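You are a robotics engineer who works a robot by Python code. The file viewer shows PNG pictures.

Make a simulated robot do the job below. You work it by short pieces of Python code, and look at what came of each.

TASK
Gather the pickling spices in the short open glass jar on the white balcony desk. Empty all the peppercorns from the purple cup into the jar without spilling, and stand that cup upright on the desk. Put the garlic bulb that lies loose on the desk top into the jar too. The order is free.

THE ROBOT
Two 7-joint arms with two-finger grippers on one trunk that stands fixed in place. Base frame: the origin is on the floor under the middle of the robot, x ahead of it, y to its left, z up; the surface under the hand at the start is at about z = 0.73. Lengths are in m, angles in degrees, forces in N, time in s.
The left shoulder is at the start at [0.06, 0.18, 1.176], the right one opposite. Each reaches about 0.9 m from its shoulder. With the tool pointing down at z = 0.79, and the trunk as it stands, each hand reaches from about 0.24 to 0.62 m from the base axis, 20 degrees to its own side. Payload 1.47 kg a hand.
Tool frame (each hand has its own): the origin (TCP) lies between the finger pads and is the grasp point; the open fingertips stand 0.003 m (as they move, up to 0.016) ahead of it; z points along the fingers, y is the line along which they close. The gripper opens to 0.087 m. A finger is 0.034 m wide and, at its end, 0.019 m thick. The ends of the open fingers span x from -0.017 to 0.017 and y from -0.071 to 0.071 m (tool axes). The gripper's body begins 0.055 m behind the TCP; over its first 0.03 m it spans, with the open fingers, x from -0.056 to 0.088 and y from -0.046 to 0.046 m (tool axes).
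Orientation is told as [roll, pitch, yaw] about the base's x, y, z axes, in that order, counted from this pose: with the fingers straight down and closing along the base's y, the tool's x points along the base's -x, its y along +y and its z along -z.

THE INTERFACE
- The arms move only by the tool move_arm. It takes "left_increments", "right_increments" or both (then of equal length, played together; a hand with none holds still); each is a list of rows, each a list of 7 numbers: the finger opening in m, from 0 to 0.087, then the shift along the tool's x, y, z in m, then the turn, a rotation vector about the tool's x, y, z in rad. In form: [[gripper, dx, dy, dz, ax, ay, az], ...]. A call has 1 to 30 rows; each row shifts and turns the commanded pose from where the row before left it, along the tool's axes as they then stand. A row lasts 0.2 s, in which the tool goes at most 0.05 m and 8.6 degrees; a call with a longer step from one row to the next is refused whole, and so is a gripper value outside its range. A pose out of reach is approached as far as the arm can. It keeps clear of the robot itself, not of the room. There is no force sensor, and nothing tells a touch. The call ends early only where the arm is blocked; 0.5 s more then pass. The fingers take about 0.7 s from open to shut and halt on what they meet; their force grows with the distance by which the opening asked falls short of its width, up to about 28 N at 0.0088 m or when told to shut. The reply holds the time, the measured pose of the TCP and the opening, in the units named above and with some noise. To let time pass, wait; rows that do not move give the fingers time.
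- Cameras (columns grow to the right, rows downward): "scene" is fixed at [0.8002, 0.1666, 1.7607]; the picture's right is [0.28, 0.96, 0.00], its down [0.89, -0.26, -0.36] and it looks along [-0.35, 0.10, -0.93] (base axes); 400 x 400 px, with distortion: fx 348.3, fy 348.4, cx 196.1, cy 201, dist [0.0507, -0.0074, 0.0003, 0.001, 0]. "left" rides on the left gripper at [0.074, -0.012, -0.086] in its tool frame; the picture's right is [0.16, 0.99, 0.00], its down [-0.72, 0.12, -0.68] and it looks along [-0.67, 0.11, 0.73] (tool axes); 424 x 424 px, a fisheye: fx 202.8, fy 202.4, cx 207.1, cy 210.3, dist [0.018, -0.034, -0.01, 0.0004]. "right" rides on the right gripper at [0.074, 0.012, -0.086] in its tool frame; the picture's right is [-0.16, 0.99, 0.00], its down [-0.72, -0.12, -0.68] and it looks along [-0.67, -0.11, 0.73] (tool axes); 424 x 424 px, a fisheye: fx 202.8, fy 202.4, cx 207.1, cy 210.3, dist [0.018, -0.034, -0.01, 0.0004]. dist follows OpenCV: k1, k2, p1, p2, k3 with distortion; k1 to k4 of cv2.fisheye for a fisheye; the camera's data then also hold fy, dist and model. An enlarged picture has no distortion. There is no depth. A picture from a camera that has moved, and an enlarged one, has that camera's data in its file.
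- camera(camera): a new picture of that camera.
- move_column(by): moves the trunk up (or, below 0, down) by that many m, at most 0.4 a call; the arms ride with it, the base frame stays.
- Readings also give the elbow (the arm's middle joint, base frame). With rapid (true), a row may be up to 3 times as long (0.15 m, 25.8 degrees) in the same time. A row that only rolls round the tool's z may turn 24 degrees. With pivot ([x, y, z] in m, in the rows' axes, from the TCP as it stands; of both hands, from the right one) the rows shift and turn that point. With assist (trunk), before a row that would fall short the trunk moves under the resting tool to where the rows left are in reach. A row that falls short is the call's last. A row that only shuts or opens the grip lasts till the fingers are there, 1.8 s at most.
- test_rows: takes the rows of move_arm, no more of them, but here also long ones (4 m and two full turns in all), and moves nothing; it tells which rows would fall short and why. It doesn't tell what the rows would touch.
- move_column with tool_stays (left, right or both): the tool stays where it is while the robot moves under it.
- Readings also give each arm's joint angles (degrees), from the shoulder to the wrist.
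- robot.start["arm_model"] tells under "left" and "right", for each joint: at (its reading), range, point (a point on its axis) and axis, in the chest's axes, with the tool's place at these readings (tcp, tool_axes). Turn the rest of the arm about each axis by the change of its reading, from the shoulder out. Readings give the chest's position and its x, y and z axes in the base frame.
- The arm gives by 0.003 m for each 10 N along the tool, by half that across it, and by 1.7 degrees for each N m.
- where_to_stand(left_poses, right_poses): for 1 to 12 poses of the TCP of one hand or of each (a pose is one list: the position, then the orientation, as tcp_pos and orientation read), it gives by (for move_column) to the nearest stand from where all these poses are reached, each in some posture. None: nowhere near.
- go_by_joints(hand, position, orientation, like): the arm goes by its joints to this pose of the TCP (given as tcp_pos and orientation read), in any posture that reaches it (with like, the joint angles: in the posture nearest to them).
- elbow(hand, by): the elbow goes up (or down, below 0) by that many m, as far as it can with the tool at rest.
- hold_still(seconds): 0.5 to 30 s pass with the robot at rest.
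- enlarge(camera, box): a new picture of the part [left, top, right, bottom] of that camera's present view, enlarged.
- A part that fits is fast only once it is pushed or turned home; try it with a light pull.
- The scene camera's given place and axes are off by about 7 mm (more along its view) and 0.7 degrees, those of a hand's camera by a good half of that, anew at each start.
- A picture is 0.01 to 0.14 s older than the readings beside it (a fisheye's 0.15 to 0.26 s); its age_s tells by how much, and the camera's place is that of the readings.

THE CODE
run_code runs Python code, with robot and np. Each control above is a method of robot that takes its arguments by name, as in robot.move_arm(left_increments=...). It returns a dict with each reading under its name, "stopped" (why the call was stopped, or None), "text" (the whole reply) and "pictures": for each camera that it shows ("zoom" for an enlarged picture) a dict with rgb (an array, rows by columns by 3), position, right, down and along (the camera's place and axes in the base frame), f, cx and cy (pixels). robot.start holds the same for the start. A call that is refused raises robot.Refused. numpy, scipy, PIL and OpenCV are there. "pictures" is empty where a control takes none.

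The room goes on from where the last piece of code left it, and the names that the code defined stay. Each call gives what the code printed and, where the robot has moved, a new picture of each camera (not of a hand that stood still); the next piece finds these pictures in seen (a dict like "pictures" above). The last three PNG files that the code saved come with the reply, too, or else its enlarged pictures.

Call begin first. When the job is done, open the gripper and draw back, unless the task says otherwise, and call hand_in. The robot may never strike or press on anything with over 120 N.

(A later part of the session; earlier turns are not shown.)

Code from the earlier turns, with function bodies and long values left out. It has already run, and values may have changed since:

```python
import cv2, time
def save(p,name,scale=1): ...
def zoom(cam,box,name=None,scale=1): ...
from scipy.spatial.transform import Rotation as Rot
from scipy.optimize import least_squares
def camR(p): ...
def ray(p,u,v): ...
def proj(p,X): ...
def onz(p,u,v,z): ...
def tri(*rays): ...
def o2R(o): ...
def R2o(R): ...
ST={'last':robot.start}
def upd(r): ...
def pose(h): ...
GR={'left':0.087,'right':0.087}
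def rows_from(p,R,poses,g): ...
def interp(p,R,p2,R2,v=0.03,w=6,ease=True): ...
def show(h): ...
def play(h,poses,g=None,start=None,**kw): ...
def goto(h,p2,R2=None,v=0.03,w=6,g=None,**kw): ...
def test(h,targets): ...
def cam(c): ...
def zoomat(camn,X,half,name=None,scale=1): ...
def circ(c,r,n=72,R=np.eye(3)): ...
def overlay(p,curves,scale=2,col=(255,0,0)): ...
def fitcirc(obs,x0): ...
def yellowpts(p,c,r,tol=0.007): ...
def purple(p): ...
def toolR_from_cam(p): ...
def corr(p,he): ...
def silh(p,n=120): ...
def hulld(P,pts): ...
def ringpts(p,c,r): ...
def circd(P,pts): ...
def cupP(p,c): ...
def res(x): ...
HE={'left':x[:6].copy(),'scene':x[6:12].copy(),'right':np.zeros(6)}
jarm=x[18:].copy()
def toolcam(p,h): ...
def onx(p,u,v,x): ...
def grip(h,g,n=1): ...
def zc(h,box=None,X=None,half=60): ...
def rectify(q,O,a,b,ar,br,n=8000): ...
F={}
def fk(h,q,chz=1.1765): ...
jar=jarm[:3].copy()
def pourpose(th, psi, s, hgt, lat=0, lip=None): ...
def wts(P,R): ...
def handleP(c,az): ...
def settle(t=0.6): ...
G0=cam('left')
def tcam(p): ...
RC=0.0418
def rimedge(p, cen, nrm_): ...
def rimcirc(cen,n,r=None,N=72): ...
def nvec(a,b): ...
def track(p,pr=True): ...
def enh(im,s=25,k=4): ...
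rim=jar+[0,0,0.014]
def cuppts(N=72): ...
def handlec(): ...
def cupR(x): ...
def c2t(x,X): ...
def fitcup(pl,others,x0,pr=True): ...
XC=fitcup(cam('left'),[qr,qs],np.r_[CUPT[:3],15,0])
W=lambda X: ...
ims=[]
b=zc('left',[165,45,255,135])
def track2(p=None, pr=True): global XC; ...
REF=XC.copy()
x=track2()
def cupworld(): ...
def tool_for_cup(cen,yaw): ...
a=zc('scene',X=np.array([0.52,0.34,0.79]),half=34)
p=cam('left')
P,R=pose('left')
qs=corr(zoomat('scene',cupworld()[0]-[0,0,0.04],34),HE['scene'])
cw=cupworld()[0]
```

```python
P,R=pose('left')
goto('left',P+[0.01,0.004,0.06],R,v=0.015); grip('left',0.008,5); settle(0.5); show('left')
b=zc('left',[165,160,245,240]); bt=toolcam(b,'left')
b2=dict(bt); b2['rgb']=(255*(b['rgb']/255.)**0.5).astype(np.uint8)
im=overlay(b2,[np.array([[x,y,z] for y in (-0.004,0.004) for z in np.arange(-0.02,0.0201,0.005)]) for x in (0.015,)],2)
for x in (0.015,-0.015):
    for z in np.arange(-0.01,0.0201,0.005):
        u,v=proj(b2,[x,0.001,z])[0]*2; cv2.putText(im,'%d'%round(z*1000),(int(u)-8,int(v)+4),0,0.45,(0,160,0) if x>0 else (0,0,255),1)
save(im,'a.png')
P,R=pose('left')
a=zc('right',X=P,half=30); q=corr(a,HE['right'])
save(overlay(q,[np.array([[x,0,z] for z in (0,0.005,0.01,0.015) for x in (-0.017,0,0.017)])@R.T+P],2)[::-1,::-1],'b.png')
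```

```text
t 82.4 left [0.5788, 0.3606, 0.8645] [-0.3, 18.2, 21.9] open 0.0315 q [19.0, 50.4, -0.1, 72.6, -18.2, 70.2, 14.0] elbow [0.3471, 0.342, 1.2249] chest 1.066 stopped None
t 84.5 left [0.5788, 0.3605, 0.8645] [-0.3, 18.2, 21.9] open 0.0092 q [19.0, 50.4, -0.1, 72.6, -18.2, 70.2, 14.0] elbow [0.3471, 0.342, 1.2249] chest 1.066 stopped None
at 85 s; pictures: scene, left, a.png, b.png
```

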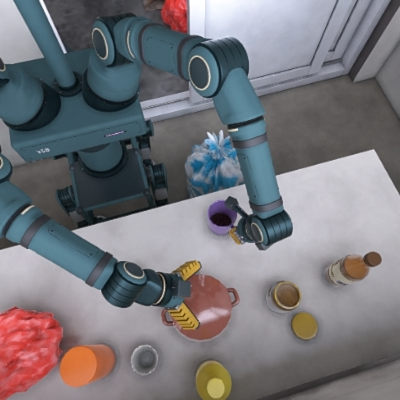

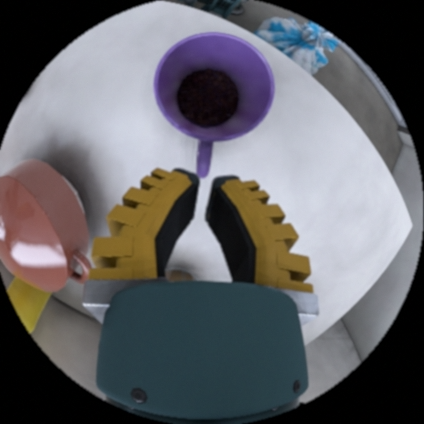

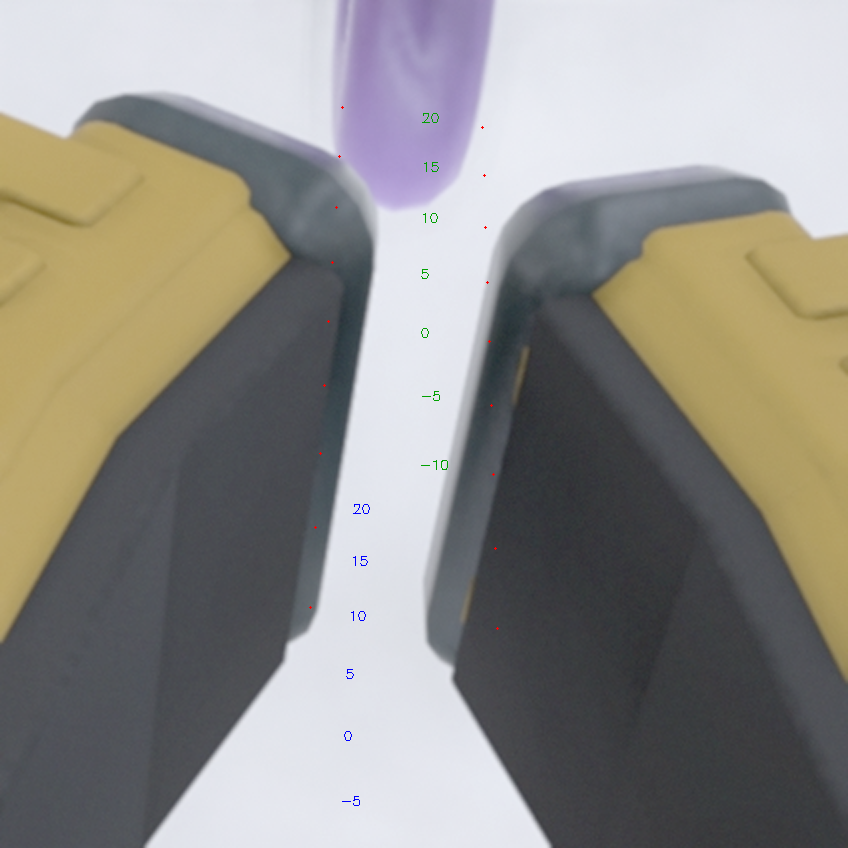

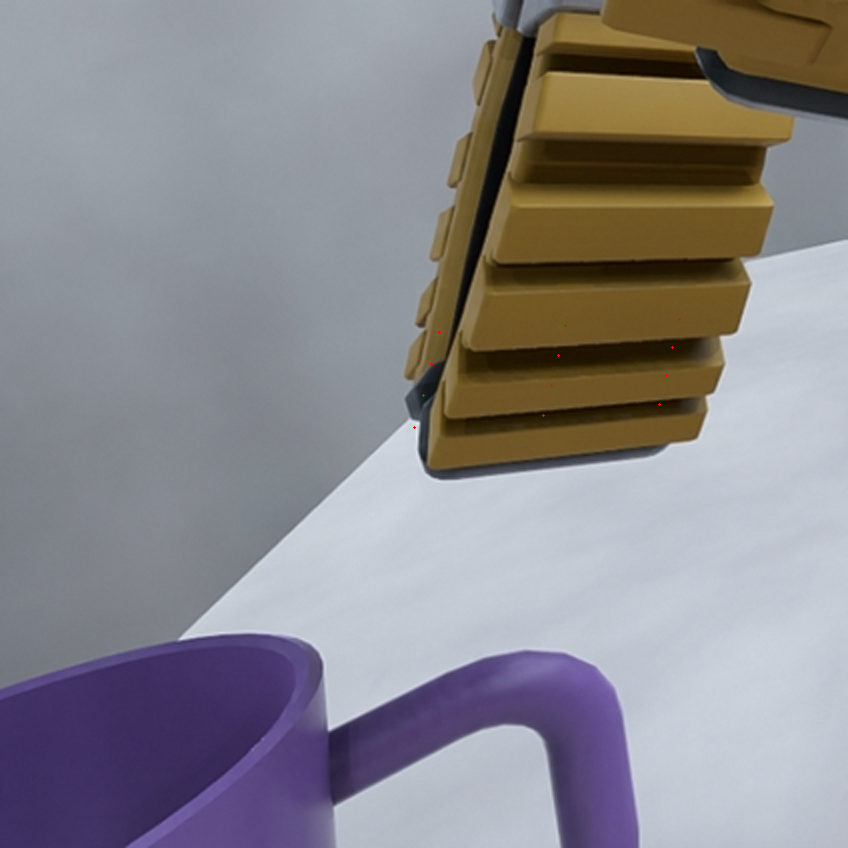

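```python
def standing_cup(p,c0):
    global XC
    P,R=pose('left'); n=R.T@[0,0,1.]; x=R.T@(np.array(c0)-P)
    for it in range(3):
        pts=rimedge(p,x,n)
        s=least_squares(lambda y:hulld(proj(tcam(p),rimcirc(y,n,N=180)),pts),x,x_scale=[.001]*3,loss='soft_l1',f_scale=0.5); x=s.x
    return R@x+P
grip('left',0.03,4)
p=cam('left'); p['toolR']=pose('left')[1]; cw=standing_cup(p,[0.507,0.333,0.825]); print(cw)
q=corr(p,HE['left']); m=purple(p)
for v in (146,152,158,164,170):
    us=np.nonzero(m[v,185:225])[0]+185; X=onz(q,us.mean(),v,0.807); d=X[:2]-cw[:2]
    print(v,len(us),np.hypot(*d),np.degrees(np.arctan2(d[1],d[0])))
gam=22; azd=23; e=np.array([np.cos(np.radians(azd)),np.sin(np.radians(azd)),0])
Rg=o2R([0,gam,azd]); Pg=np.array([cw[0],cw[1],0.809])+e*0.0626
goto('left',Pg+[0,0,0.025]+e*0.008,Rg,v=0.015); settle(0.5)
goto('left',Pg,Rg,v=0.008); settle(0.6); show('left'); print(Pg)
p=cam('left'); cw=standing_cup(p,cw); P,R=pose('left'); print(cw,'TCP r',np.hypot(*(P-cw)[:2]),'dz',P[2]-cw[2])
save(rectify(tcam(p),np.array([0.0,0,0.006]),np.array([0,1.,0]),np.array([1,0,0.]),(-0.04,0.04),(-0.04,0.04),8000),'a.png')
a=zc('right',X=P,half=30); save(a['rgb'][::-1,::-1],'b.png',1.5)
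```

```text
[0.5064 0.3318 0.8245]
146 13 0.04774150343543666 22.430895856496637
152 12 0.0525394577970638 22.733066580619393
158 12 0.05742930720750476 22.592361701434676
164 13 0.06232041106065215 22.83001788386896
170 12 0.06727319737556933 23.032288569693346
t 87.2 left [0.5723, 0.3603, 0.8317] [0.2, 22.1, 23.2] open 0.0321 q [19.9, 54.7, -0.6, 69.9, -17.3, 72.0, 14.1] elbow [0.3587, 0.344, 1.1979] chest 1.066 stopped None
t 89.1 left [0.5632, 0.3558, 0.8095] [0.2, 22.0, 23.1] open 0.0321 q [20.4, 55.9, -1.0, 72.0, -17.6, 68.7, 14.4] elbow [0.3636, 0.3441, 1.1925] chest 1.066 stopped None
t 89.7 left [0.5631, 0.356, 0.8094] [0.2, 22.0, 23.1] open 0.0321 q [20.4, 55.9, -1.0, 72.0, -17.5, 68.7, 14.4] elbow [0.3636, 0.3441, 1.1925] chest 1.066 stopped None
[0.564  0.3563 0.809 ]
[0.5053 0.3322 0.8249] TCP r 0.06252495996367649 dz -0.015483687677817826
at 90 s; pictures: scene, left, a.png, b.png
```

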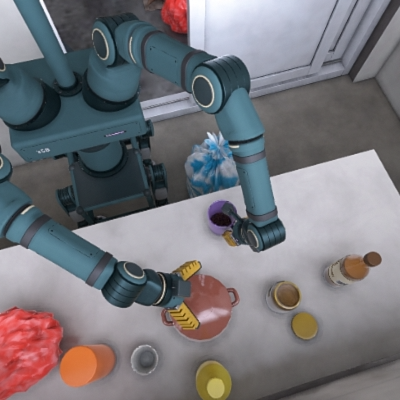

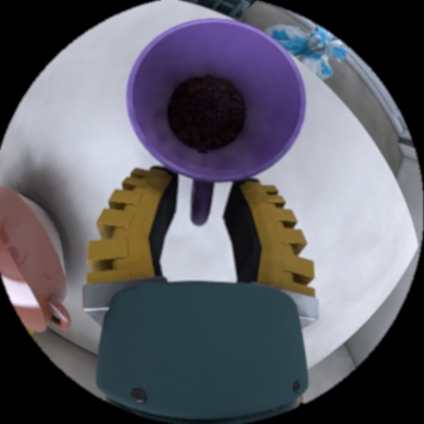

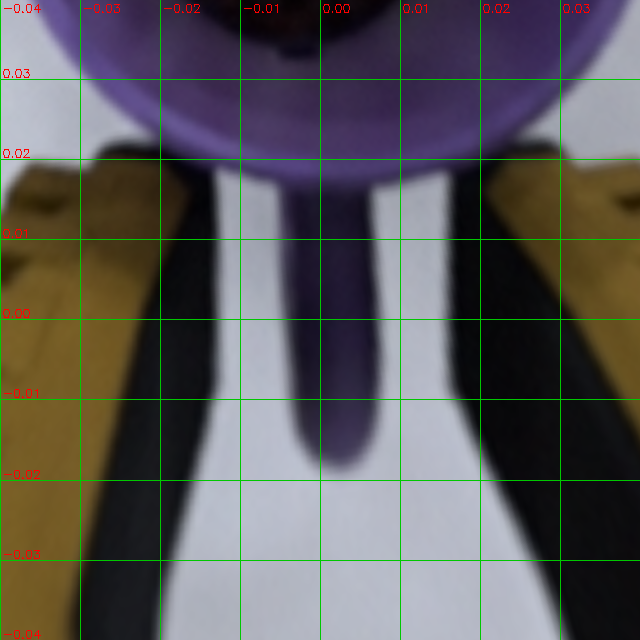

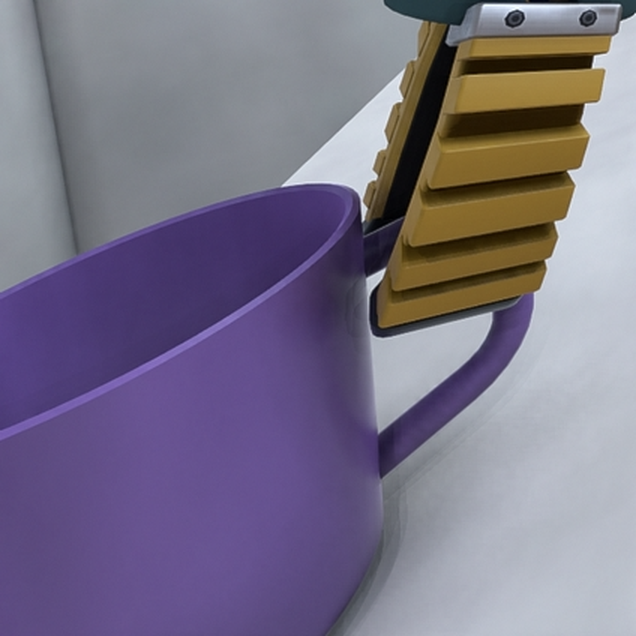

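```python
grip('left',0.018,3); grip('left',0.011,3); grip('left',0.0,5); settle(0.5); show('left')
P,R=pose('left'); p=cam('left'); cw=standing_cup(p,cw); print(cw)
XC=np.r_[R.T@(cw-P),R2o(R)[1],0]; REF=XC.copy(); track2(p); REF[:3]=XC[:3]; XC[3]=REF[3]
Pgrasp,Rgrasp=P,R
goto('left',P+[0,0,0.015],R,v=0.005); settle(0.5); track2()
settle(3); track2()
goto('left',P+[0.02,0.01,0.03],R,v=0.01); settle(0.5); track2()
goto('left',P+[0,0,0.015],R,v=0.01); settle(0.5); track2()
```

```text
t 93.9 left [0.564, 0.3576, 0.8115] [0.2, 22.0, 23.1] open 0.0035 q [20.4, 55.8, -1.0, 71.8, -17.5, 68.9, 14.4] elbow [0.3636, 0.3441, 1.1925] chest 1.066 stopped None
[0.5054 0.3345 0.8252]
cup in hand [0.0635 0.0017 0.0109] gamma 22.0 n 88 rms 0.97 open 0.0035
t 95.4 left [0.5611, 0.3546, 0.8259] [0.2, 22.0, 23.1] open 0.0005 q [19.9, 53.9, -1.0, 73.1, -17.3, 69.5, 14.6] elbow [0.3563, 0.3448, 1.2] chest 1.066 stopped None
cup in hand [0.0637 0.0019 0.0114] gamma 22.4 n 88 rms 1.09 open 0.0005
cup in hand [0.0638 0.0019 0.0114] gamma 22.5 n 88 rms 1.02 open 0.0005
t 100.3 left [0.5858, 0.3681, 0.8404] [0.2, 22.0, 23.1] open 0.0005 q [19.9, 56.4, -0.8, 64.5, -16.8, 75.5, 12.9] elbow [0.3653, 0.3458, 1.1872] chest 1.066 stopped None
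cup in hand [0.0637 0.0019 0.0116] gamma 22.6 n 87 rms 0.95 open 0.0005
t 101.9 left [0.563, 0.3592, 0.8259] [0.3, 21.8, 23.1] open 0.0005 q [20.0, 54.1, -1.2, 72.4, -17.2, 70.0, 14.1] elbow [0.3574, 0.3426, 1.2003] chest 1.066 stopped None
cup in hand [0.0637 0.0019 0.0115] gamma 22.5 n 88 rms 1.0 open 0.0005
at 102 s; pictures: scene, left
```

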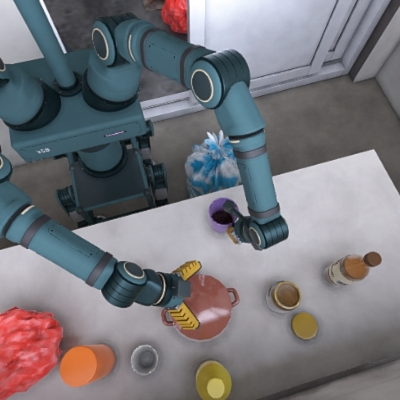

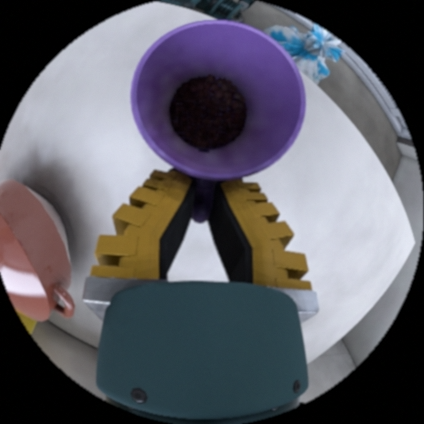

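```python
CMD={}
def mv(h,poses,g=None,t=0.5,**kw):
    if h not in CMD: CMD[h]=pose(h)
    if g is not None: GR[h]=g
    rows=rows_from(*CMD[h],poses,GR[h])
    for i in range(0,len(rows),30):
        r=upd(robot.move_arm(**{h+'_increments':rows[i:i+30]},**kw))
        if r['stopped'] or 'short' in r['text']:
            print('STOP',r['text']); settle(0.5); CMD[h]=pose(h); return False
    if t: settle(t)
    P,R=pose(h); Pc,Rc=poses[-1]
    CMD[h]=(Pc+0.3*(P-Pc),Rc@Rot.from_rotvec(0.3*Rot.from_matrix(Rc.T@R).as_rotvec()).as_matrix())
    show(h); print('   err mm',((P-Pc)*1000).round(1)); return True
def go(h,p2,R2=None,v=0.02,w=4,**kw):
    if h not in CMD: CMD[h]=pose(h)
    if R2 is None: R2=CMD[h][1]
    R2=np.array(R2,float)
    if R2.shape==(3,): R2=o2R(R2)
    return mv(h,interp(*CMD[h],np.array(p2,float),R2,v,w),**kw)
PSI=19.; O=np.array([np.cos(np.radians(PSI)),np.sin(np.radians(PSI)),0]); LAT=np.array([-O[1],O[0],0])
def lipt(): return c2t(XC,np.array([[0.0405,0,0]]))[0]
def pp(th,s,h,lat=0):
    R=o2R([0,XC[3]-th,PSI]); L=rim+O*s+LAT*lat+[0,0,h]
    return L-R@lipt(),R
def state():
    P,R=pose('left'); L=R@lipt()+P-rim; up=R@cupR(XC)[:,2]
    pts=c2t(XC,np.vstack([circ([0,0,z],0.0415+z*0.061,72) for z in np.linspace(0,-0.096,25)]))@R.T+P
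    rr=circ(rim,0.0305,72); d=np.linalg.norm(pts[:,None]-rr[None],axis=2).min()
    th=np.degrees(np.arccos(up[2]))
    print('tilt %.1f  s %.4f lat %.4f h %.4f  gap to rim %.4f'%(th,L@O,L@LAT,L[2],d)); return th,L@O,L[2],L@LAT
def inside(name=None):
    b=zc('left',[135,15,295,175]); im=(255*(b['rgb']/255.)**0.5).astype(np.uint8)
    if name: save(im,name,1.5)
    return im
go('left',[0.57,0.36,0.90],Rgrasp,v=0.015)
go('left',*pp(40,-0.17,0.05),v=0.015,w=3); track2(); state(); i1=inside()
go('left',*pp(55,-0.15,0.065),v=0.015,w=2); track2(); state(); i2=inside()
save(np.hstack([i1,i2]),'a.png',1.5)
test('left',[pp(*a) for a in [(58,-0.06,0.065),(60,-0.015,0.065),(62,-0.012,0.032),(66,0.003,0.02),(72,0.008,0.013),(90,0.01,0.007),(125,0.01,0.006)]])
```

```text
t 104.6 left [0.5712, 0.3594, 0.903] [0.2, 22.0, 23.1] open 0.0005 q [18.8, 48.1, 1.1, 70.9, -17.4, 78.1, 14.9] elbow [0.3379, 0.3413, 1.2345] chest 1.0662 stopped None
   err mm [ 1.2 -0.6  3. ]
t 109.3 left [0.6899, 0.3954, 0.9415] [-0.2, -17.6, 19.1] open 0.0005 q [15.4, 43.9, -1.1, 72.0, -26.9, 43.1, 16.4] elbow [0.3313, 0.3293, 1.2631] chest 1.0662 stopped None
   err mm [ 0.9 -1.1  0.1]
cup in hand [0.0635 0.002  0.0116] gamma 22.6 n 89 rms 0.84 open 0.0005
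tilt 40.2  s -0.1691 lat -0.0015 h 0.0498  gap to rim 0.0317
t 112.3 left [0.6927, 0.397, 0.9764] [0.0, -32.4, 18.9] open 0.0005 q [10.1, 36.7, -8.1, 84.1, -33.8, 24.1, 25.2] elbow [0.3044, 0.3163, 1.3023] chest 1.0662 stopped None
   err mm [ 1.5 -0.2 -0.9]
cup in hand [0.0633 0.0019 0.0113] gamma 22.4 n 88 rms 0.79 open 0.0005
tilt 54.8  s -0.1487 lat -0.0006 h 0.0646  gap to rim 0.0392
every row is in reach
at 112 s; pictures: scene, left, a.png
```

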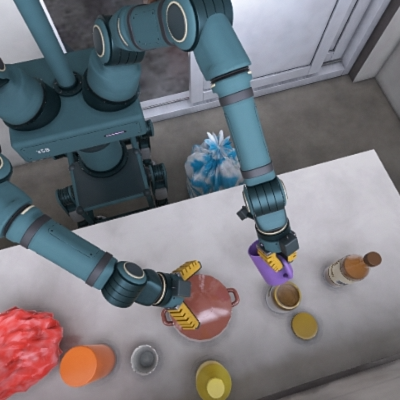

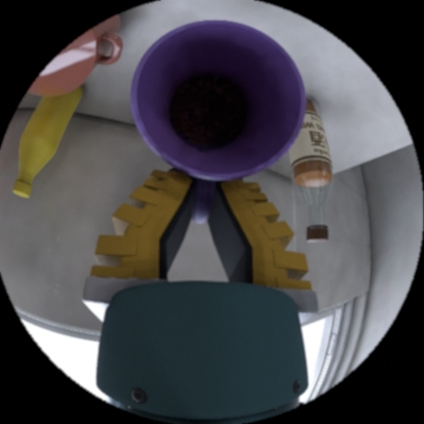

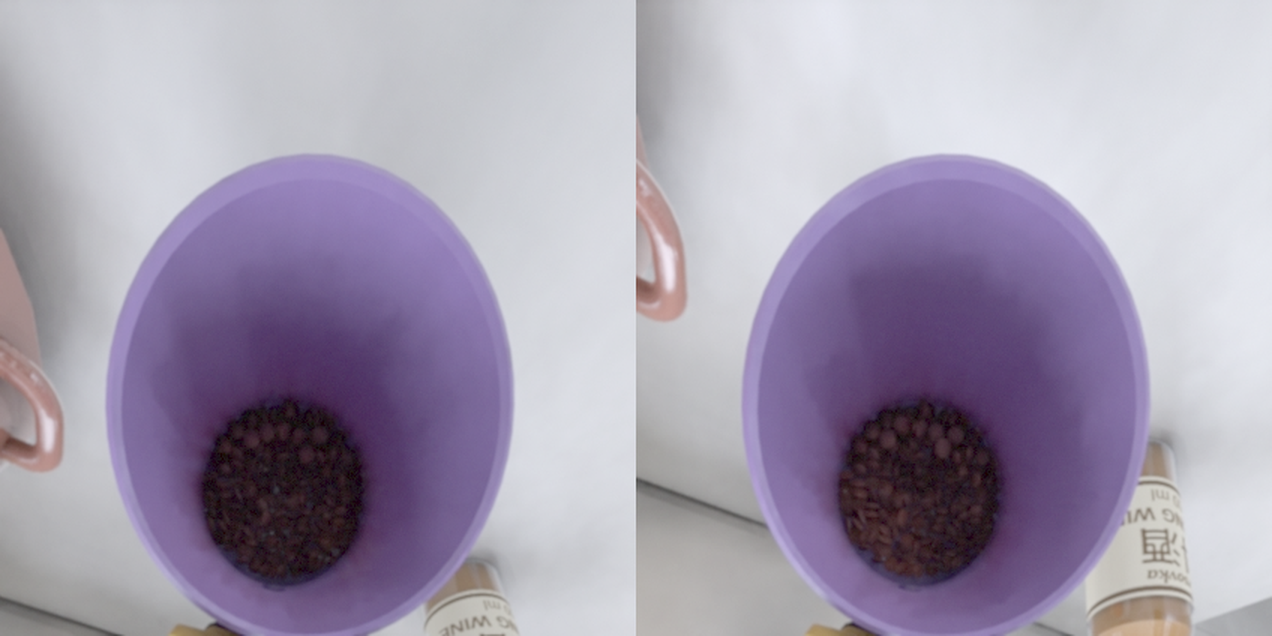

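```python
def look(name='a.png',half=42):
    P,R=pose('left')
    a=zc('right',X=rim+[0,0,0.012],half=half); qa=corr(a,HE['right'])
    cr=c2t(XC,circ([0,0,0],0.0415,36))@R.T+P
    A=overlay(qa,[circ(rim,0.0305,30),cr],2)[::-1,::-1]
    b=zc('left',[135,0,295,160]); qb=corr(b,HE['left']); qb['rgb']=(255*(b['rgb']/255.)**0.6).astype(np.uint8)
    B=overlay(qb,[circ(rim,0.0305,30),circ(jar,jarm[3],30)],2)
    save(np.hstack([A,B]),name); return a,b
go('left',*pp(58,-0.06,0.067),v=0.012,w=2); state()
go('left',*pp(60,-0.015,0.066),v=0.01,w=2); state()
go('left',*pp(62,-0.012,0.036),v=0.007,w=1); track2(); state()
look();
```

```text
t 115.2 left [0.7726, 0.4241, 0.9835] [0.0, -35.3, 18.9] open 0.0005 q [14.6, 48.9, -2.2, 59.3, -29.7, 32.7, 16.9] elbow [0.3506, 0.325, 1.2394] chest 1.0662 stopped None
   err mm [ 0.4 -1.1  0.9]
tilt 57.7  s -0.0604 lat -0.0010 h 0.0682  gap to rim 0.0222
t 117.3 left [0.8127, 0.4392, 0.9822] [-0.1, -37.7, 19.0] open 0.0005 q [16.4, 58.5, 1.0, 40.7, -27.6, 38.8, 11.2] elbow [0.3771, 0.3199, 1.1805] chest 1.0662 stopped None
   err mm [ 0.6  0.3 -1.7]
tilt 60.1  s -0.0141 lat 0.0000 h 0.0641  gap to rim 0.0367
t 119.2 left [0.8135, 0.4381, 0.9566] [-0.2, -39.4, 19.1] open 0.0005 q [16.5, 58.7, -0.7, 45.3, -28.6, 32.2, 13.6] elbow [0.3787, 0.3208, 1.1777] chest 1.0662 stopped None
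   err mm [ 1.4 -0.8  0.5]
cup in hand [0.0636 0.0019 0.0112] gamma 22.2 n 87 rms 1.0 open 0.0005
tilt 61.6  s -0.0117 lat -0.0014 h 0.0367  gap to rim 0.0147
at 119 s; pictures: scene, left, a.png
```

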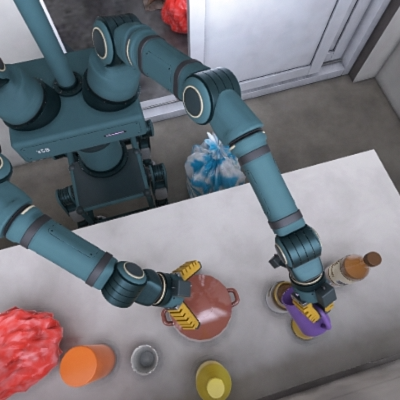

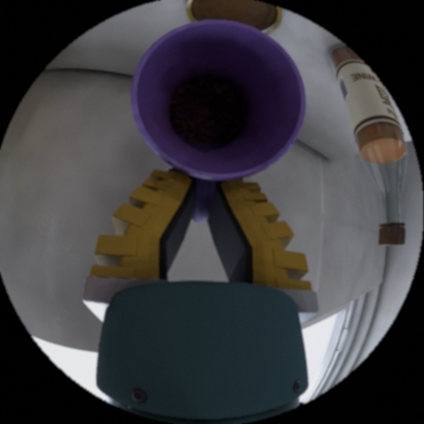

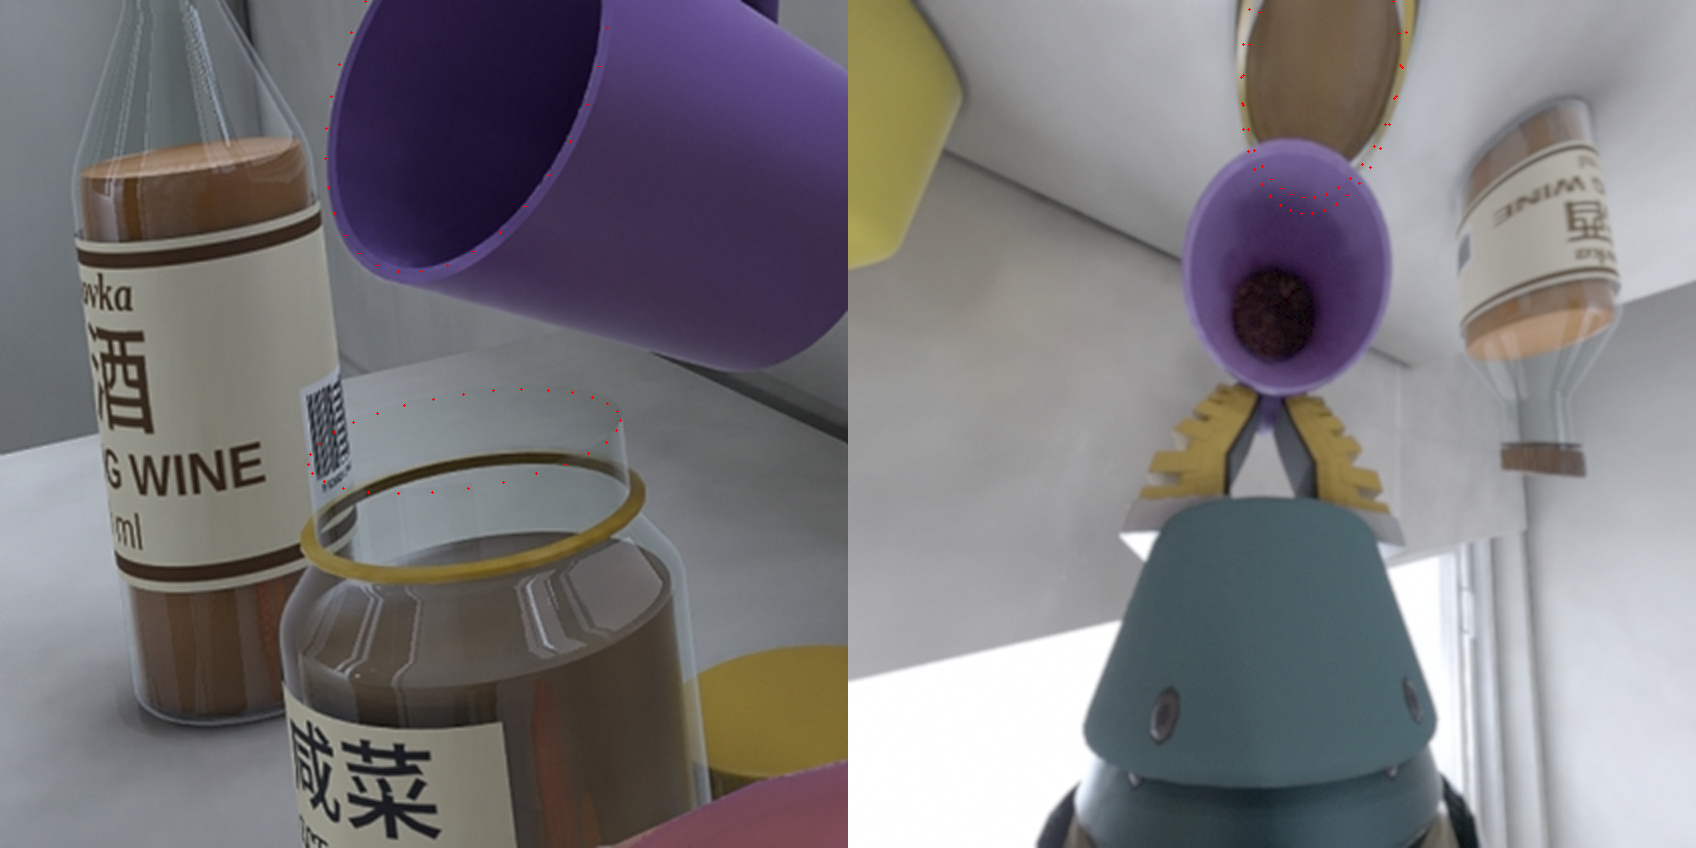

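```python
WALL=np.vstack([circ([0,0,z],0.0415+z*0.061,120) for z in np.linspace(0,-0.06,31)]); WALL=WALL[WALL[:,0]>0.015]
def gap(P,R):
    pts=c2t(XC,WALL)@R.T+P; rr=circ(rim,0.0305,90)
    return np.linalg.norm(pts[:,None]-rr[None],axis=2).min()
def hfor(th,s,g=0.0045):
    h=0.04
    while h>0.0 and gap(*pp(th,s,h-0.0005))>g: h-=0.0005
    return h
for th,s_ in [(62,-0.012),(66,0),(70,0.006),(76,0.009),(85,0.009),(90,0.009),(95,0.009),(100,0.009),(110,0.009)]: print(th,s_,round(hfor(th,s_),4))
def pourto(th0,th1,s0,s1,rate,g=0.0045,t=0.5,lat=0,h0=None):
    n=max(2,int(np.ceil(abs(th1-th0)/rate))); ha=hfor(th0,s0,g) if h0 is None else h0; hb=hfor(th1,s1,g)
    ps=[pp(th0+(th1-th0)*x,s0+(s1-s0)*x,ha+(hb-ha)*x,lat) for x in np.arange(1,n+1)/n]
    return mv('left',ps,t=t)
pourto(62,69,-0.012,0.005,0.7,g=0.006,h0=0.036); track2(); state(); i1=inside()
pourto(69,76,0.005,0.009,0.5,g=0.005,h0=hfor(69,0.005,0.006)); track2(); state()
def look(name='a.png',half=42):
    P,R=pose('left')
    a=zc('right',X=rim+[0,0,0.008],half=half); qa=corr(a,HE['right'])
    cr=c2t(XC,circ([0,0,0],0.0415,36))@R.T+P
    A=overlay(qa,[circ(rim,0.0305,30),cr],2)[::-1,::-1]
    b=zc('left',[135,15,295,175]); qb=corr(b,HE['left']); qb['rgb']=(255*(b['rgb']/255.)**0.55).astype(np.uint8)
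    B=overlay(qb,[circ(rim,0.0305,30),circ(jar,jarm[3],30)],2)
    save(np.hstack([A,B]),name); return a,b
look();
```

```text
62 -0.012 0.0255
66 0 0.0175
70 0.006 0.013
76 0.009 0.0095
85 0.009 0.0065
90 0.009 0.0045
95 0.009 0.0025
100 0.009 0.0005
110 0.009 -0.0
t 122.1 left [0.8185, 0.4411, 0.9439] [-0.1, -46.4, 18.9] open 0.0005 q [15.1, 57.8, -6.0, 52.3, -30.9, 18.8, 19.4] elbow [0.3764, 0.3181, 1.1877] chest 1.0662 stopped None
   err mm [0.3 0.1 1.3]
cup in hand [0.0637 0.0019 0.0113] gamma 22.3 n 88 rms 0.98 open 0.0005
tilt 68.7  s 0.0049 lat -0.0000 h 0.0170  gap to rim 0.0075
t 125.5 left [0.811, 0.4373, 0.9427] [0.1, -53.5, 18.7] open 0.0005 q [9.4, 55.9, -18.0, 61.5, -31.6, 4.4, 27.9] elbow [0.3776, 0.2994, 1.2095] chest 1.0662 stopped None
   err mm [-0.1 -1.3  0.1]
cup in hand [0.0637 0.0018 0.0114] gamma 22.4 n 88 rms 1.04 open 0.0005
tilt 75.9  s 0.0083 lat -0.0010 h 0.0102  gap to rim 0.0051
at 126 s; pictures: scene, left, a.png
```

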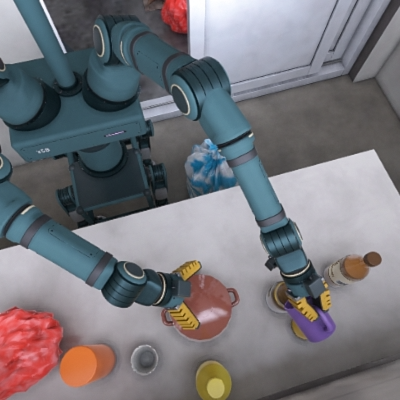

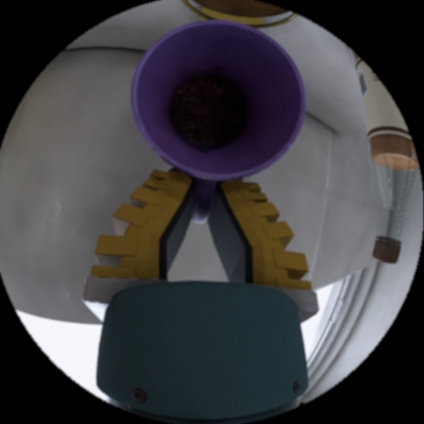

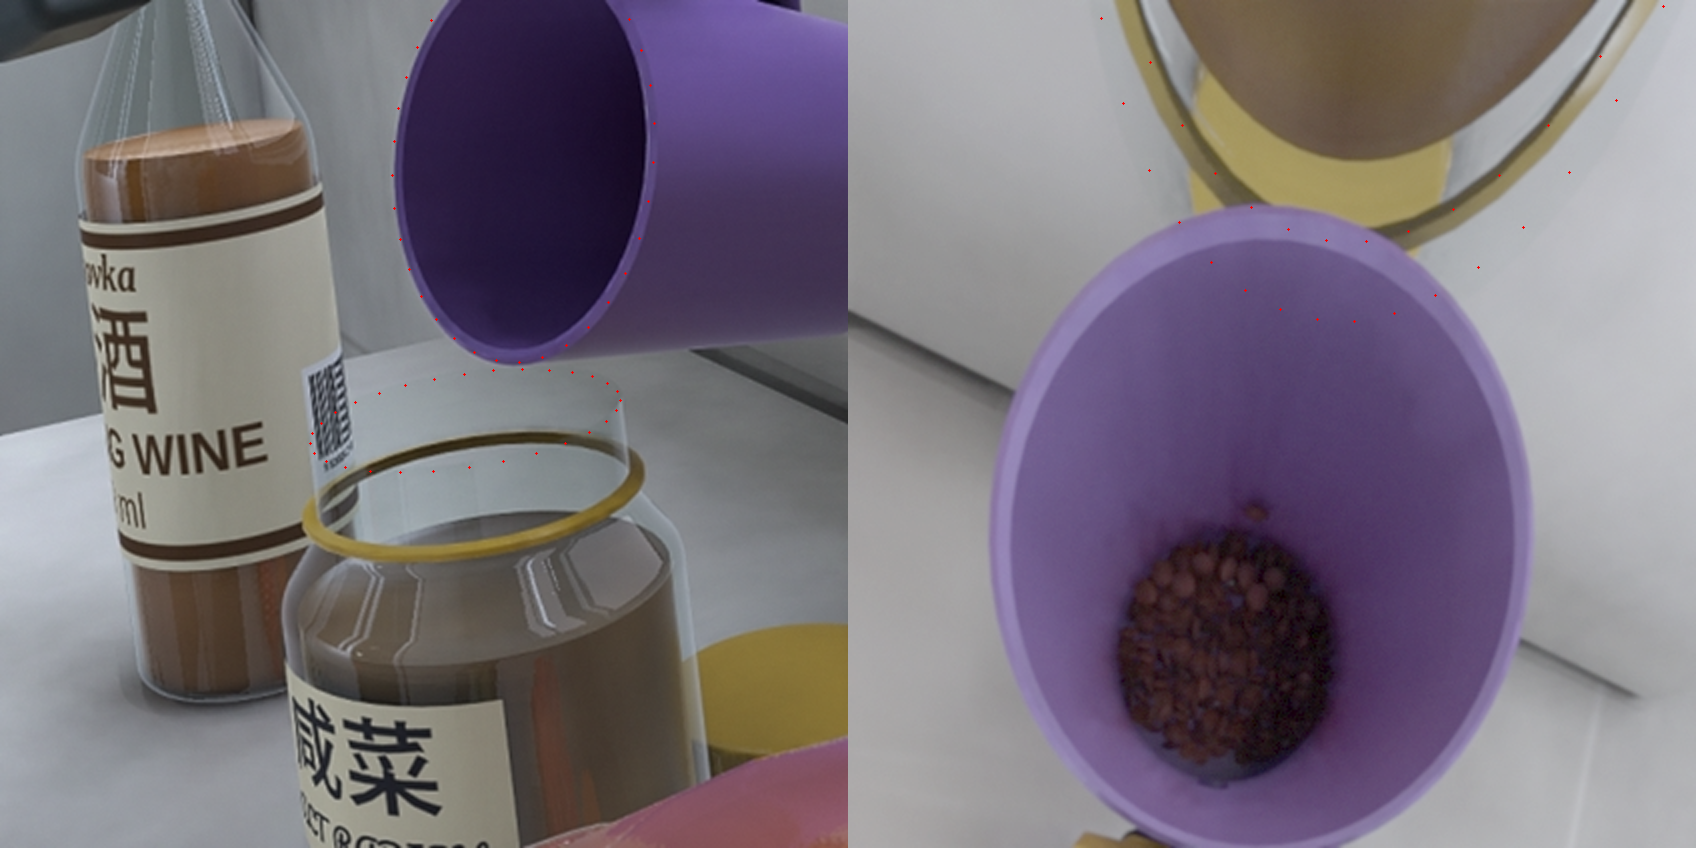

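```python
pourto(76,80,0.009,0.009,0.3,g=0.005,t=1); track2(); state(); i1=inside()
pourto(80,83,0.009,0.009,0.25,g=0.005,t=1); track2(); state(); i2=inside()
save(np.hstack([i1,i2]),'b.png',1.3)
look();
```

```text
t 129.5 left [0.8051, 0.4359, 0.9439] [0.3, -57.5, 18.6] open 0.0005 q [3.6, 56.5, -28.9, 66.8, -27.7, -4.9, 31.7] elbow [0.3762, 0.2736, 1.2146] chest 1.0662 stopped None
   err mm [ 0.5 -0.5  0.4]
cup in hand [0.0637 0.0018 0.0114] gamma 22.5 n 88 rms 0.93 open 0.0005
tilt 80.0  s 0.0093 lat -0.0003 h 0.0089  gap to rim 0.0058
t 133.2 left [0.799, 0.4358, 0.9447] [0.0, -60.4, 19.0] open 0.0005 q [0.6, 56.9, -34.4, 70.2, -24.1, -10.7, 32.0] elbow [0.3827, 0.2629, 1.2205] chest 1.0662 stopped None
   err mm [-0.6  1.1  0.7]
cup in hand [0.0637 0.0019 0.0114] gamma 22.5 n 88 rms 1.1 open 0.0005
tilt 82.9  s 0.0086 lat 0.0013 h 0.0082  gap to rim 0.0061
at 133 s; pictures: scene, left, b.png, a.png
```

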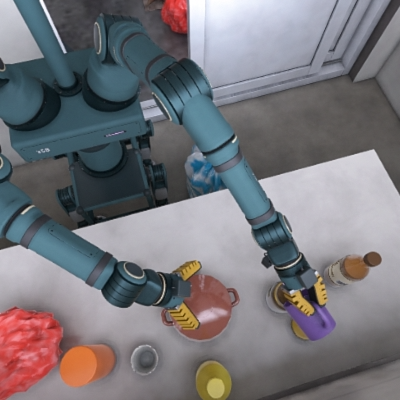

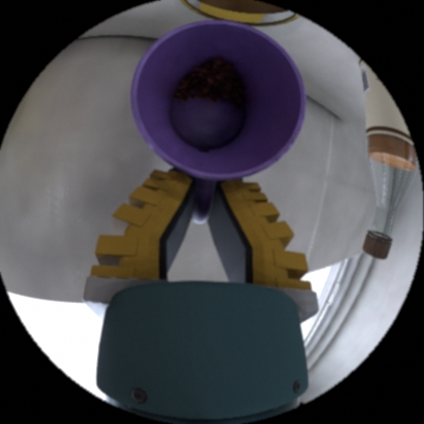

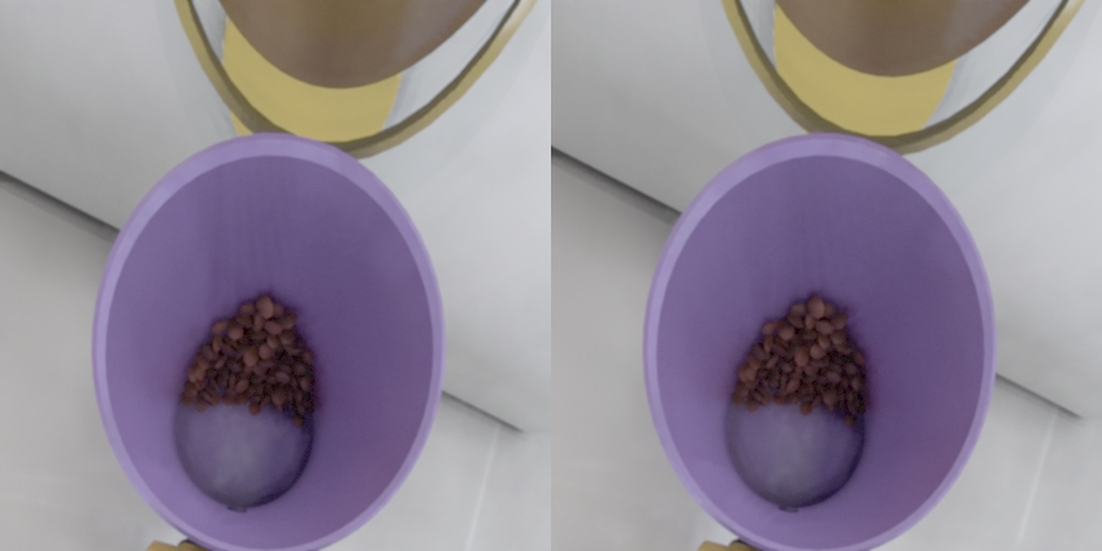

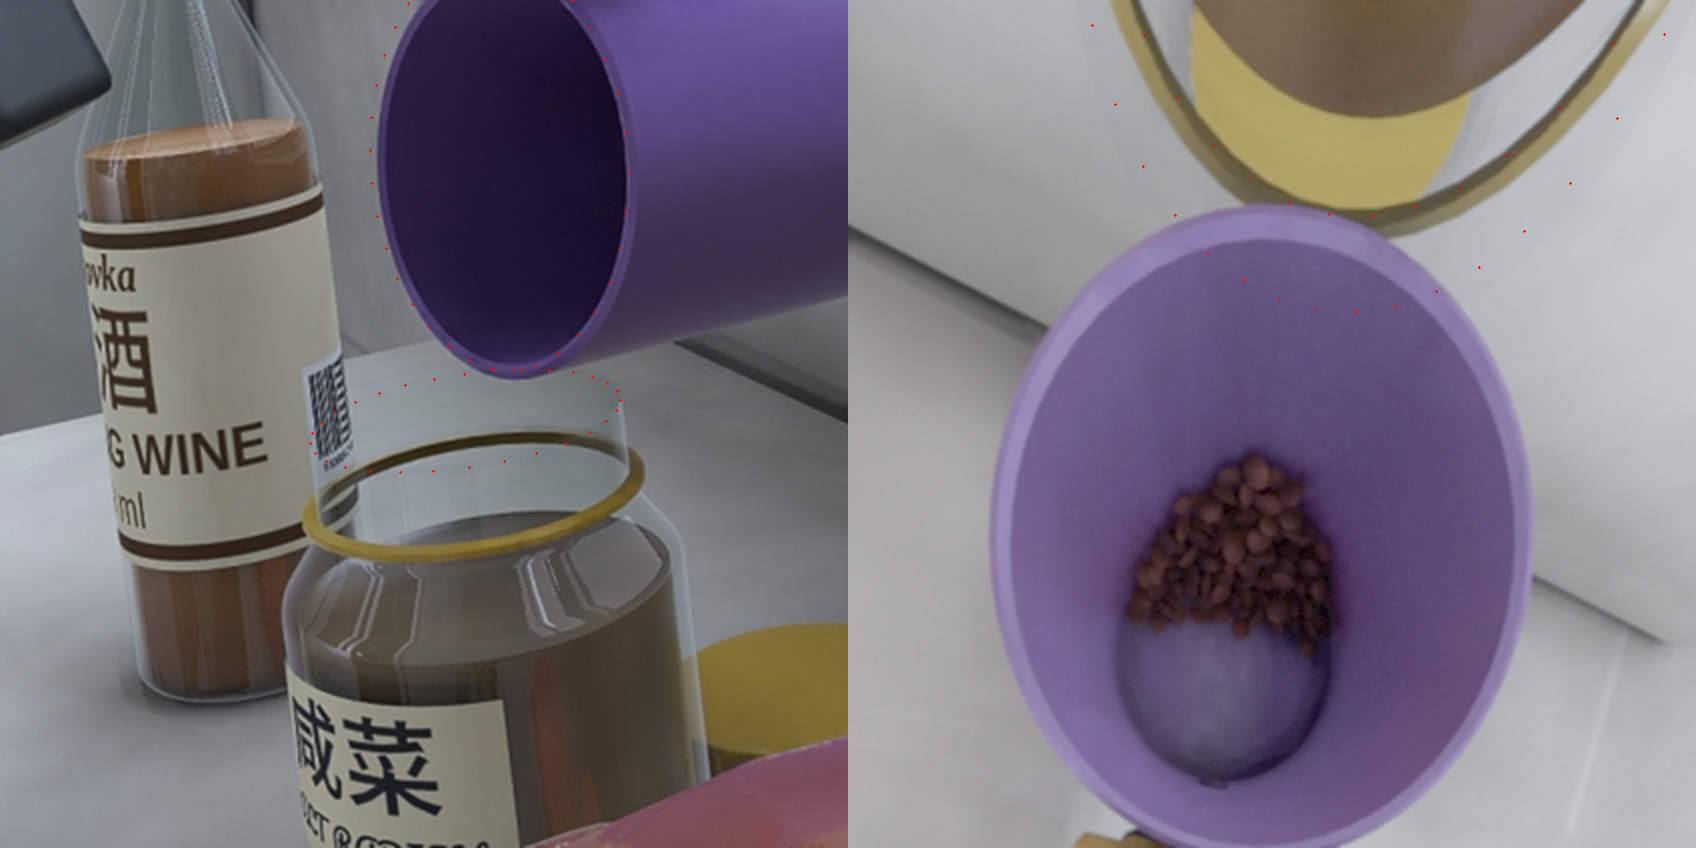

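```python
ims=[]
for a_,b_ in [(83,87),(87,91),(91,95)]:
    pourto(a_,b_,0.009,0.009,0.25,g=0.0045,t=0.8); track2(); state(); ims.append(inside())
save(np.hstack(ims),'b.png',1.3)
look();
```

```text
t 137.4 left [0.7921, 0.4318, 0.9431] [-0.3, -64.9, 19.1] open 0.0005 q [-4.8, 59.5, -44.0, 74.8, -19.8, -19.6, 35.5] elbow [0.387, 0.2342, 1.2187] chest 1.0659 stopped None
   err mm [-0.7 -0.5 -0.5]
cup in hand [0.0637 0.0019 0.0115] gamma 22.5 n 88 rms 0.81 open 0.0005
tilt 87.4  s 0.0088 lat -0.0004 h 0.0048  gap to rim 0.0045
t 141.5 left [0.7879, 0.4316, 0.9429] [0.1, -68.4, 19.0] open 0.0008 q [-6.9, 61.3, -47.8, 77.5, -14.0, -25.8, 33.5] elbow [0.3922, 0.2195, 1.2127] chest 1.0659 stopped None
   err mm [ 1.9  1.7 -0.3]
cup in hand [0.0636 0.0019 0.0115] gamma 22.5 n 89 rms 1.04 open 0.0008
tilt 90.9  s 0.0112 lat 0.0010 h 0.0037  gap to rim 0.0044
t 145.7 left [0.7801, 0.4264, 0.941] [0.3, -72.4, 18.6] open 0.0008 q [-8.9, 62.7, -50.5, 81.0, -8.4, -32.4, 31.0] elbow [0.3968, 0.2072, 1.2113] chest 1.0659 stopped None
   err mm [ 1.  -1.1 -1.3]
cup in hand [0.0638 0.0019 0.0115] gamma 22.5 n 90 rms 1.06 open 0.0008
tilt 94.9  s 0.0094 lat -0.0012 h 0.0011  gap to rim 0.0033
at 146 s; pictures: scene, left, b.png, a.png
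```

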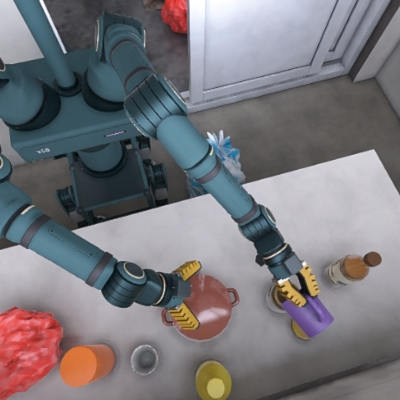

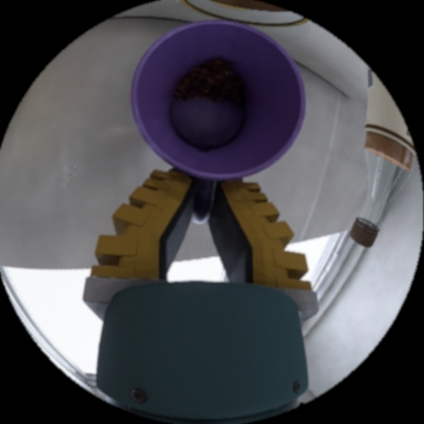

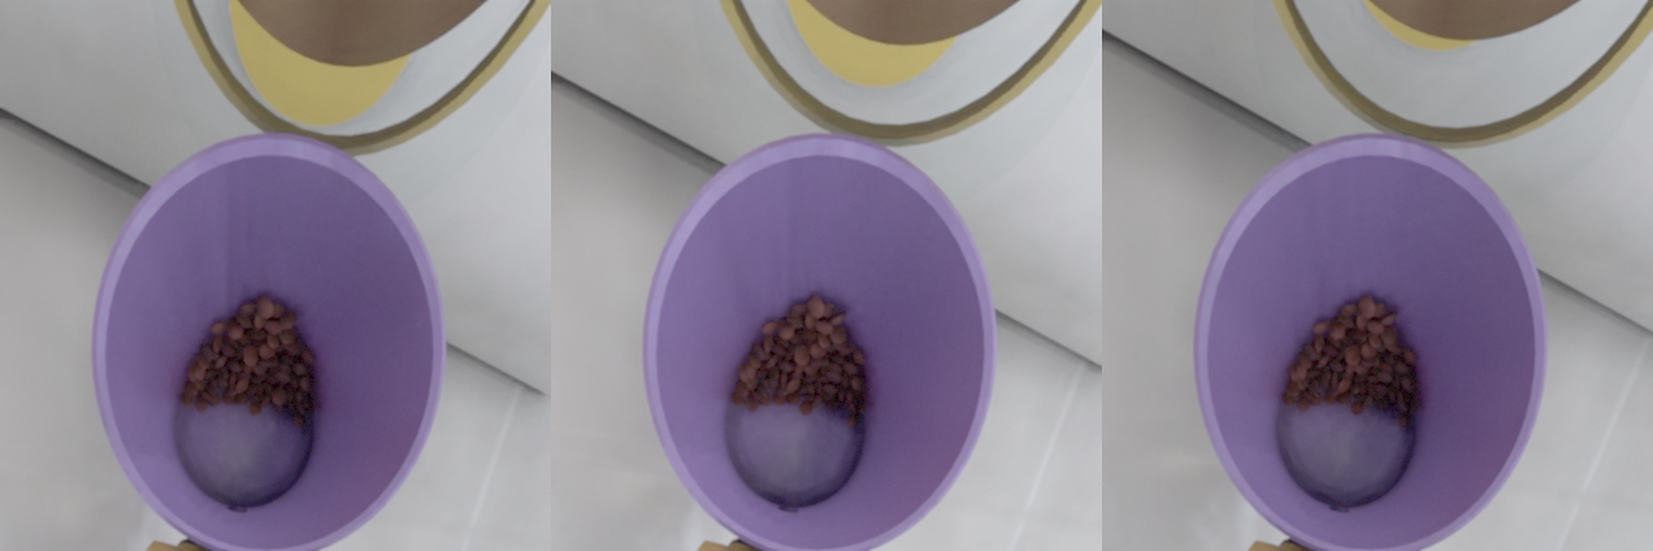

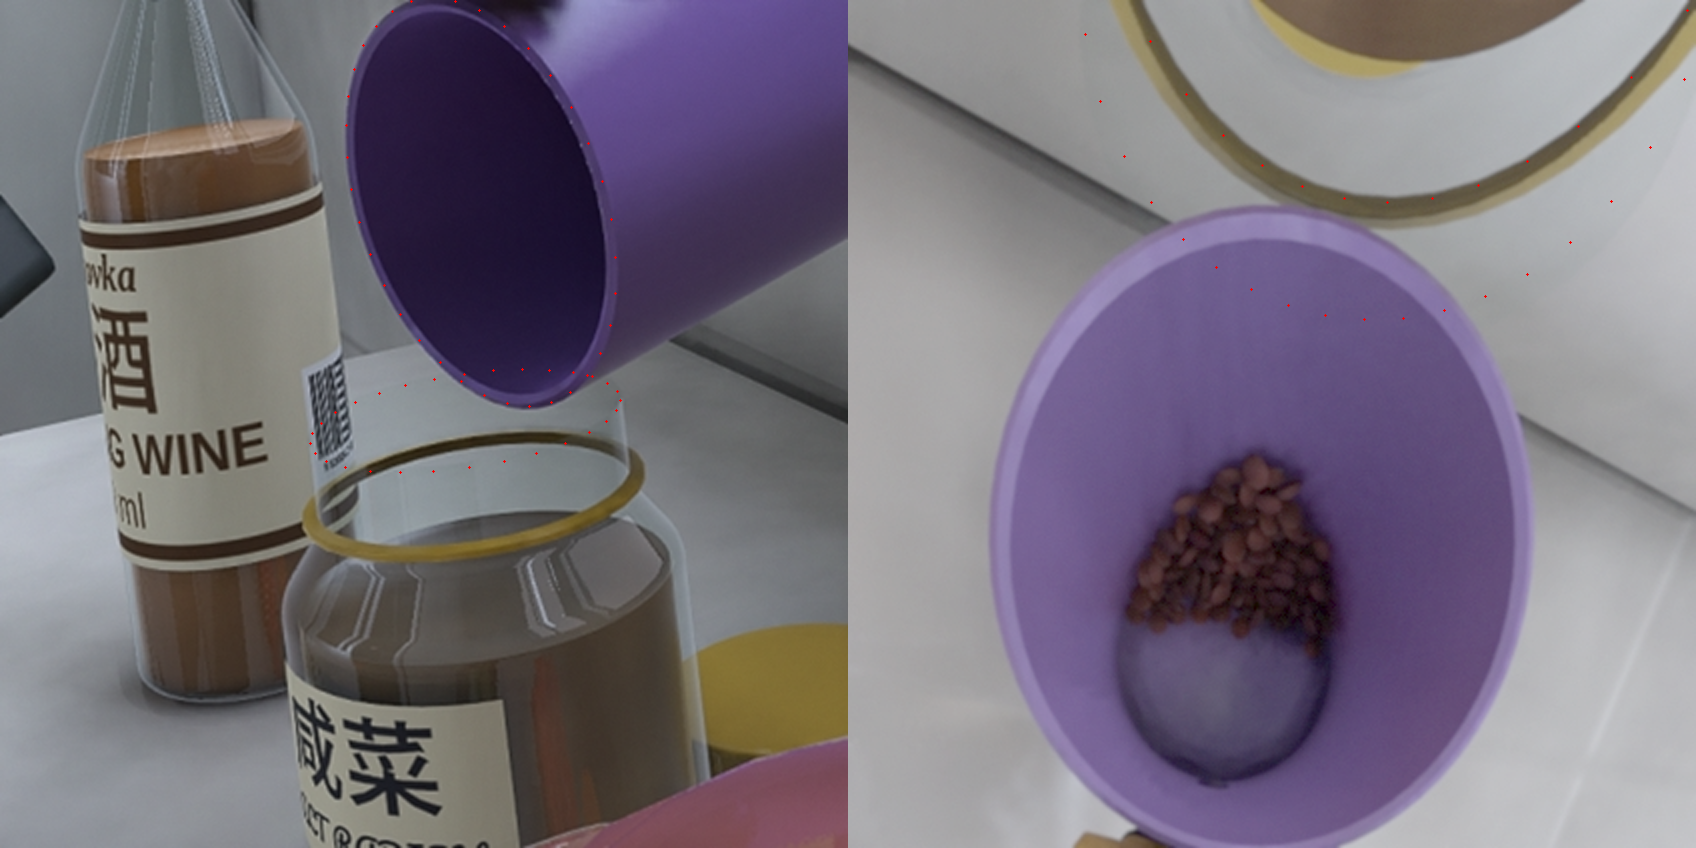

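```python
_hfor=hfor
def hfor(th,s,g=0.0045): return max(_hfor(th,s,g),0.0012)
ims=[]
for a_,b_ in [(95,99),(99,103),(103,107)]:
    pourto(a_,b_,0.009,0.009,0.25,g=0.0045,t=0.8,lat=-0.0005); track2(); state(); ims.append(inside())
save(np.hstack(ims),'b.png',1.3)
look();
```

```text
t 150.0 left [0.7727, 0.4238, 0.9428] [-0.5, -76.8, 19.6] open 0.0008 q [-9.9, 64.0, -51.9, 83.8, -3.7, -39.1, 29.0] elbow [0.395, 0.2008, 1.2042] chest 1.0659 stopped None
   err mm [ 0.3 -0.9  1.6]
cup in hand [0.0638 0.0019 0.0116] gamma 22.6 n 90 rms 1.03 open 0.0008
tilt 99.4  s 0.0096 lat -0.0017 h 0.0028  gap to rim 0.0064
t 154.1 left [0.7668, 0.4227, 0.9401] [-0.2, -80.4, 19.1] open 0.0008 q [-10.4, 65.3, -52.5, 85.4, 0.1, -44.4, 27.2] elbow [0.3996, 0.194, 1.1993] chest 1.0659 stopped None
   err mm [ 1.3  0.4 -0.7]
cup in hand [0.0638 0.0019 0.0116] gamma 22.6 n 90 rms 0.95 open 0.0008
tilt 103.0  s 0.0103 lat -0.0007 h 0.0005  gap to rim 0.0054
t 158.4 left [0.7601, 0.4196, 0.9391] [-1.3, -84.3, 20.3] open 0.0008 q [-10.5, 66.5, -52.7, 87.1, 3.5, -50.2, 25.8] elbow [0.4055, 0.1906, 1.1945] chest 1.0659 stopped None
   err mm [ 1.4 -0.4 -0.7]
cup in hand [0.0638 0.0019 0.0117] gamma 22.7 n 90 rms 0.94 open 0.0008
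tilt 107.0  s 0.0102 lat -0.0016 h 0.0005  gap to rim 0.0066
at 158 s; pictures: scene, left, b.png, a.png
```

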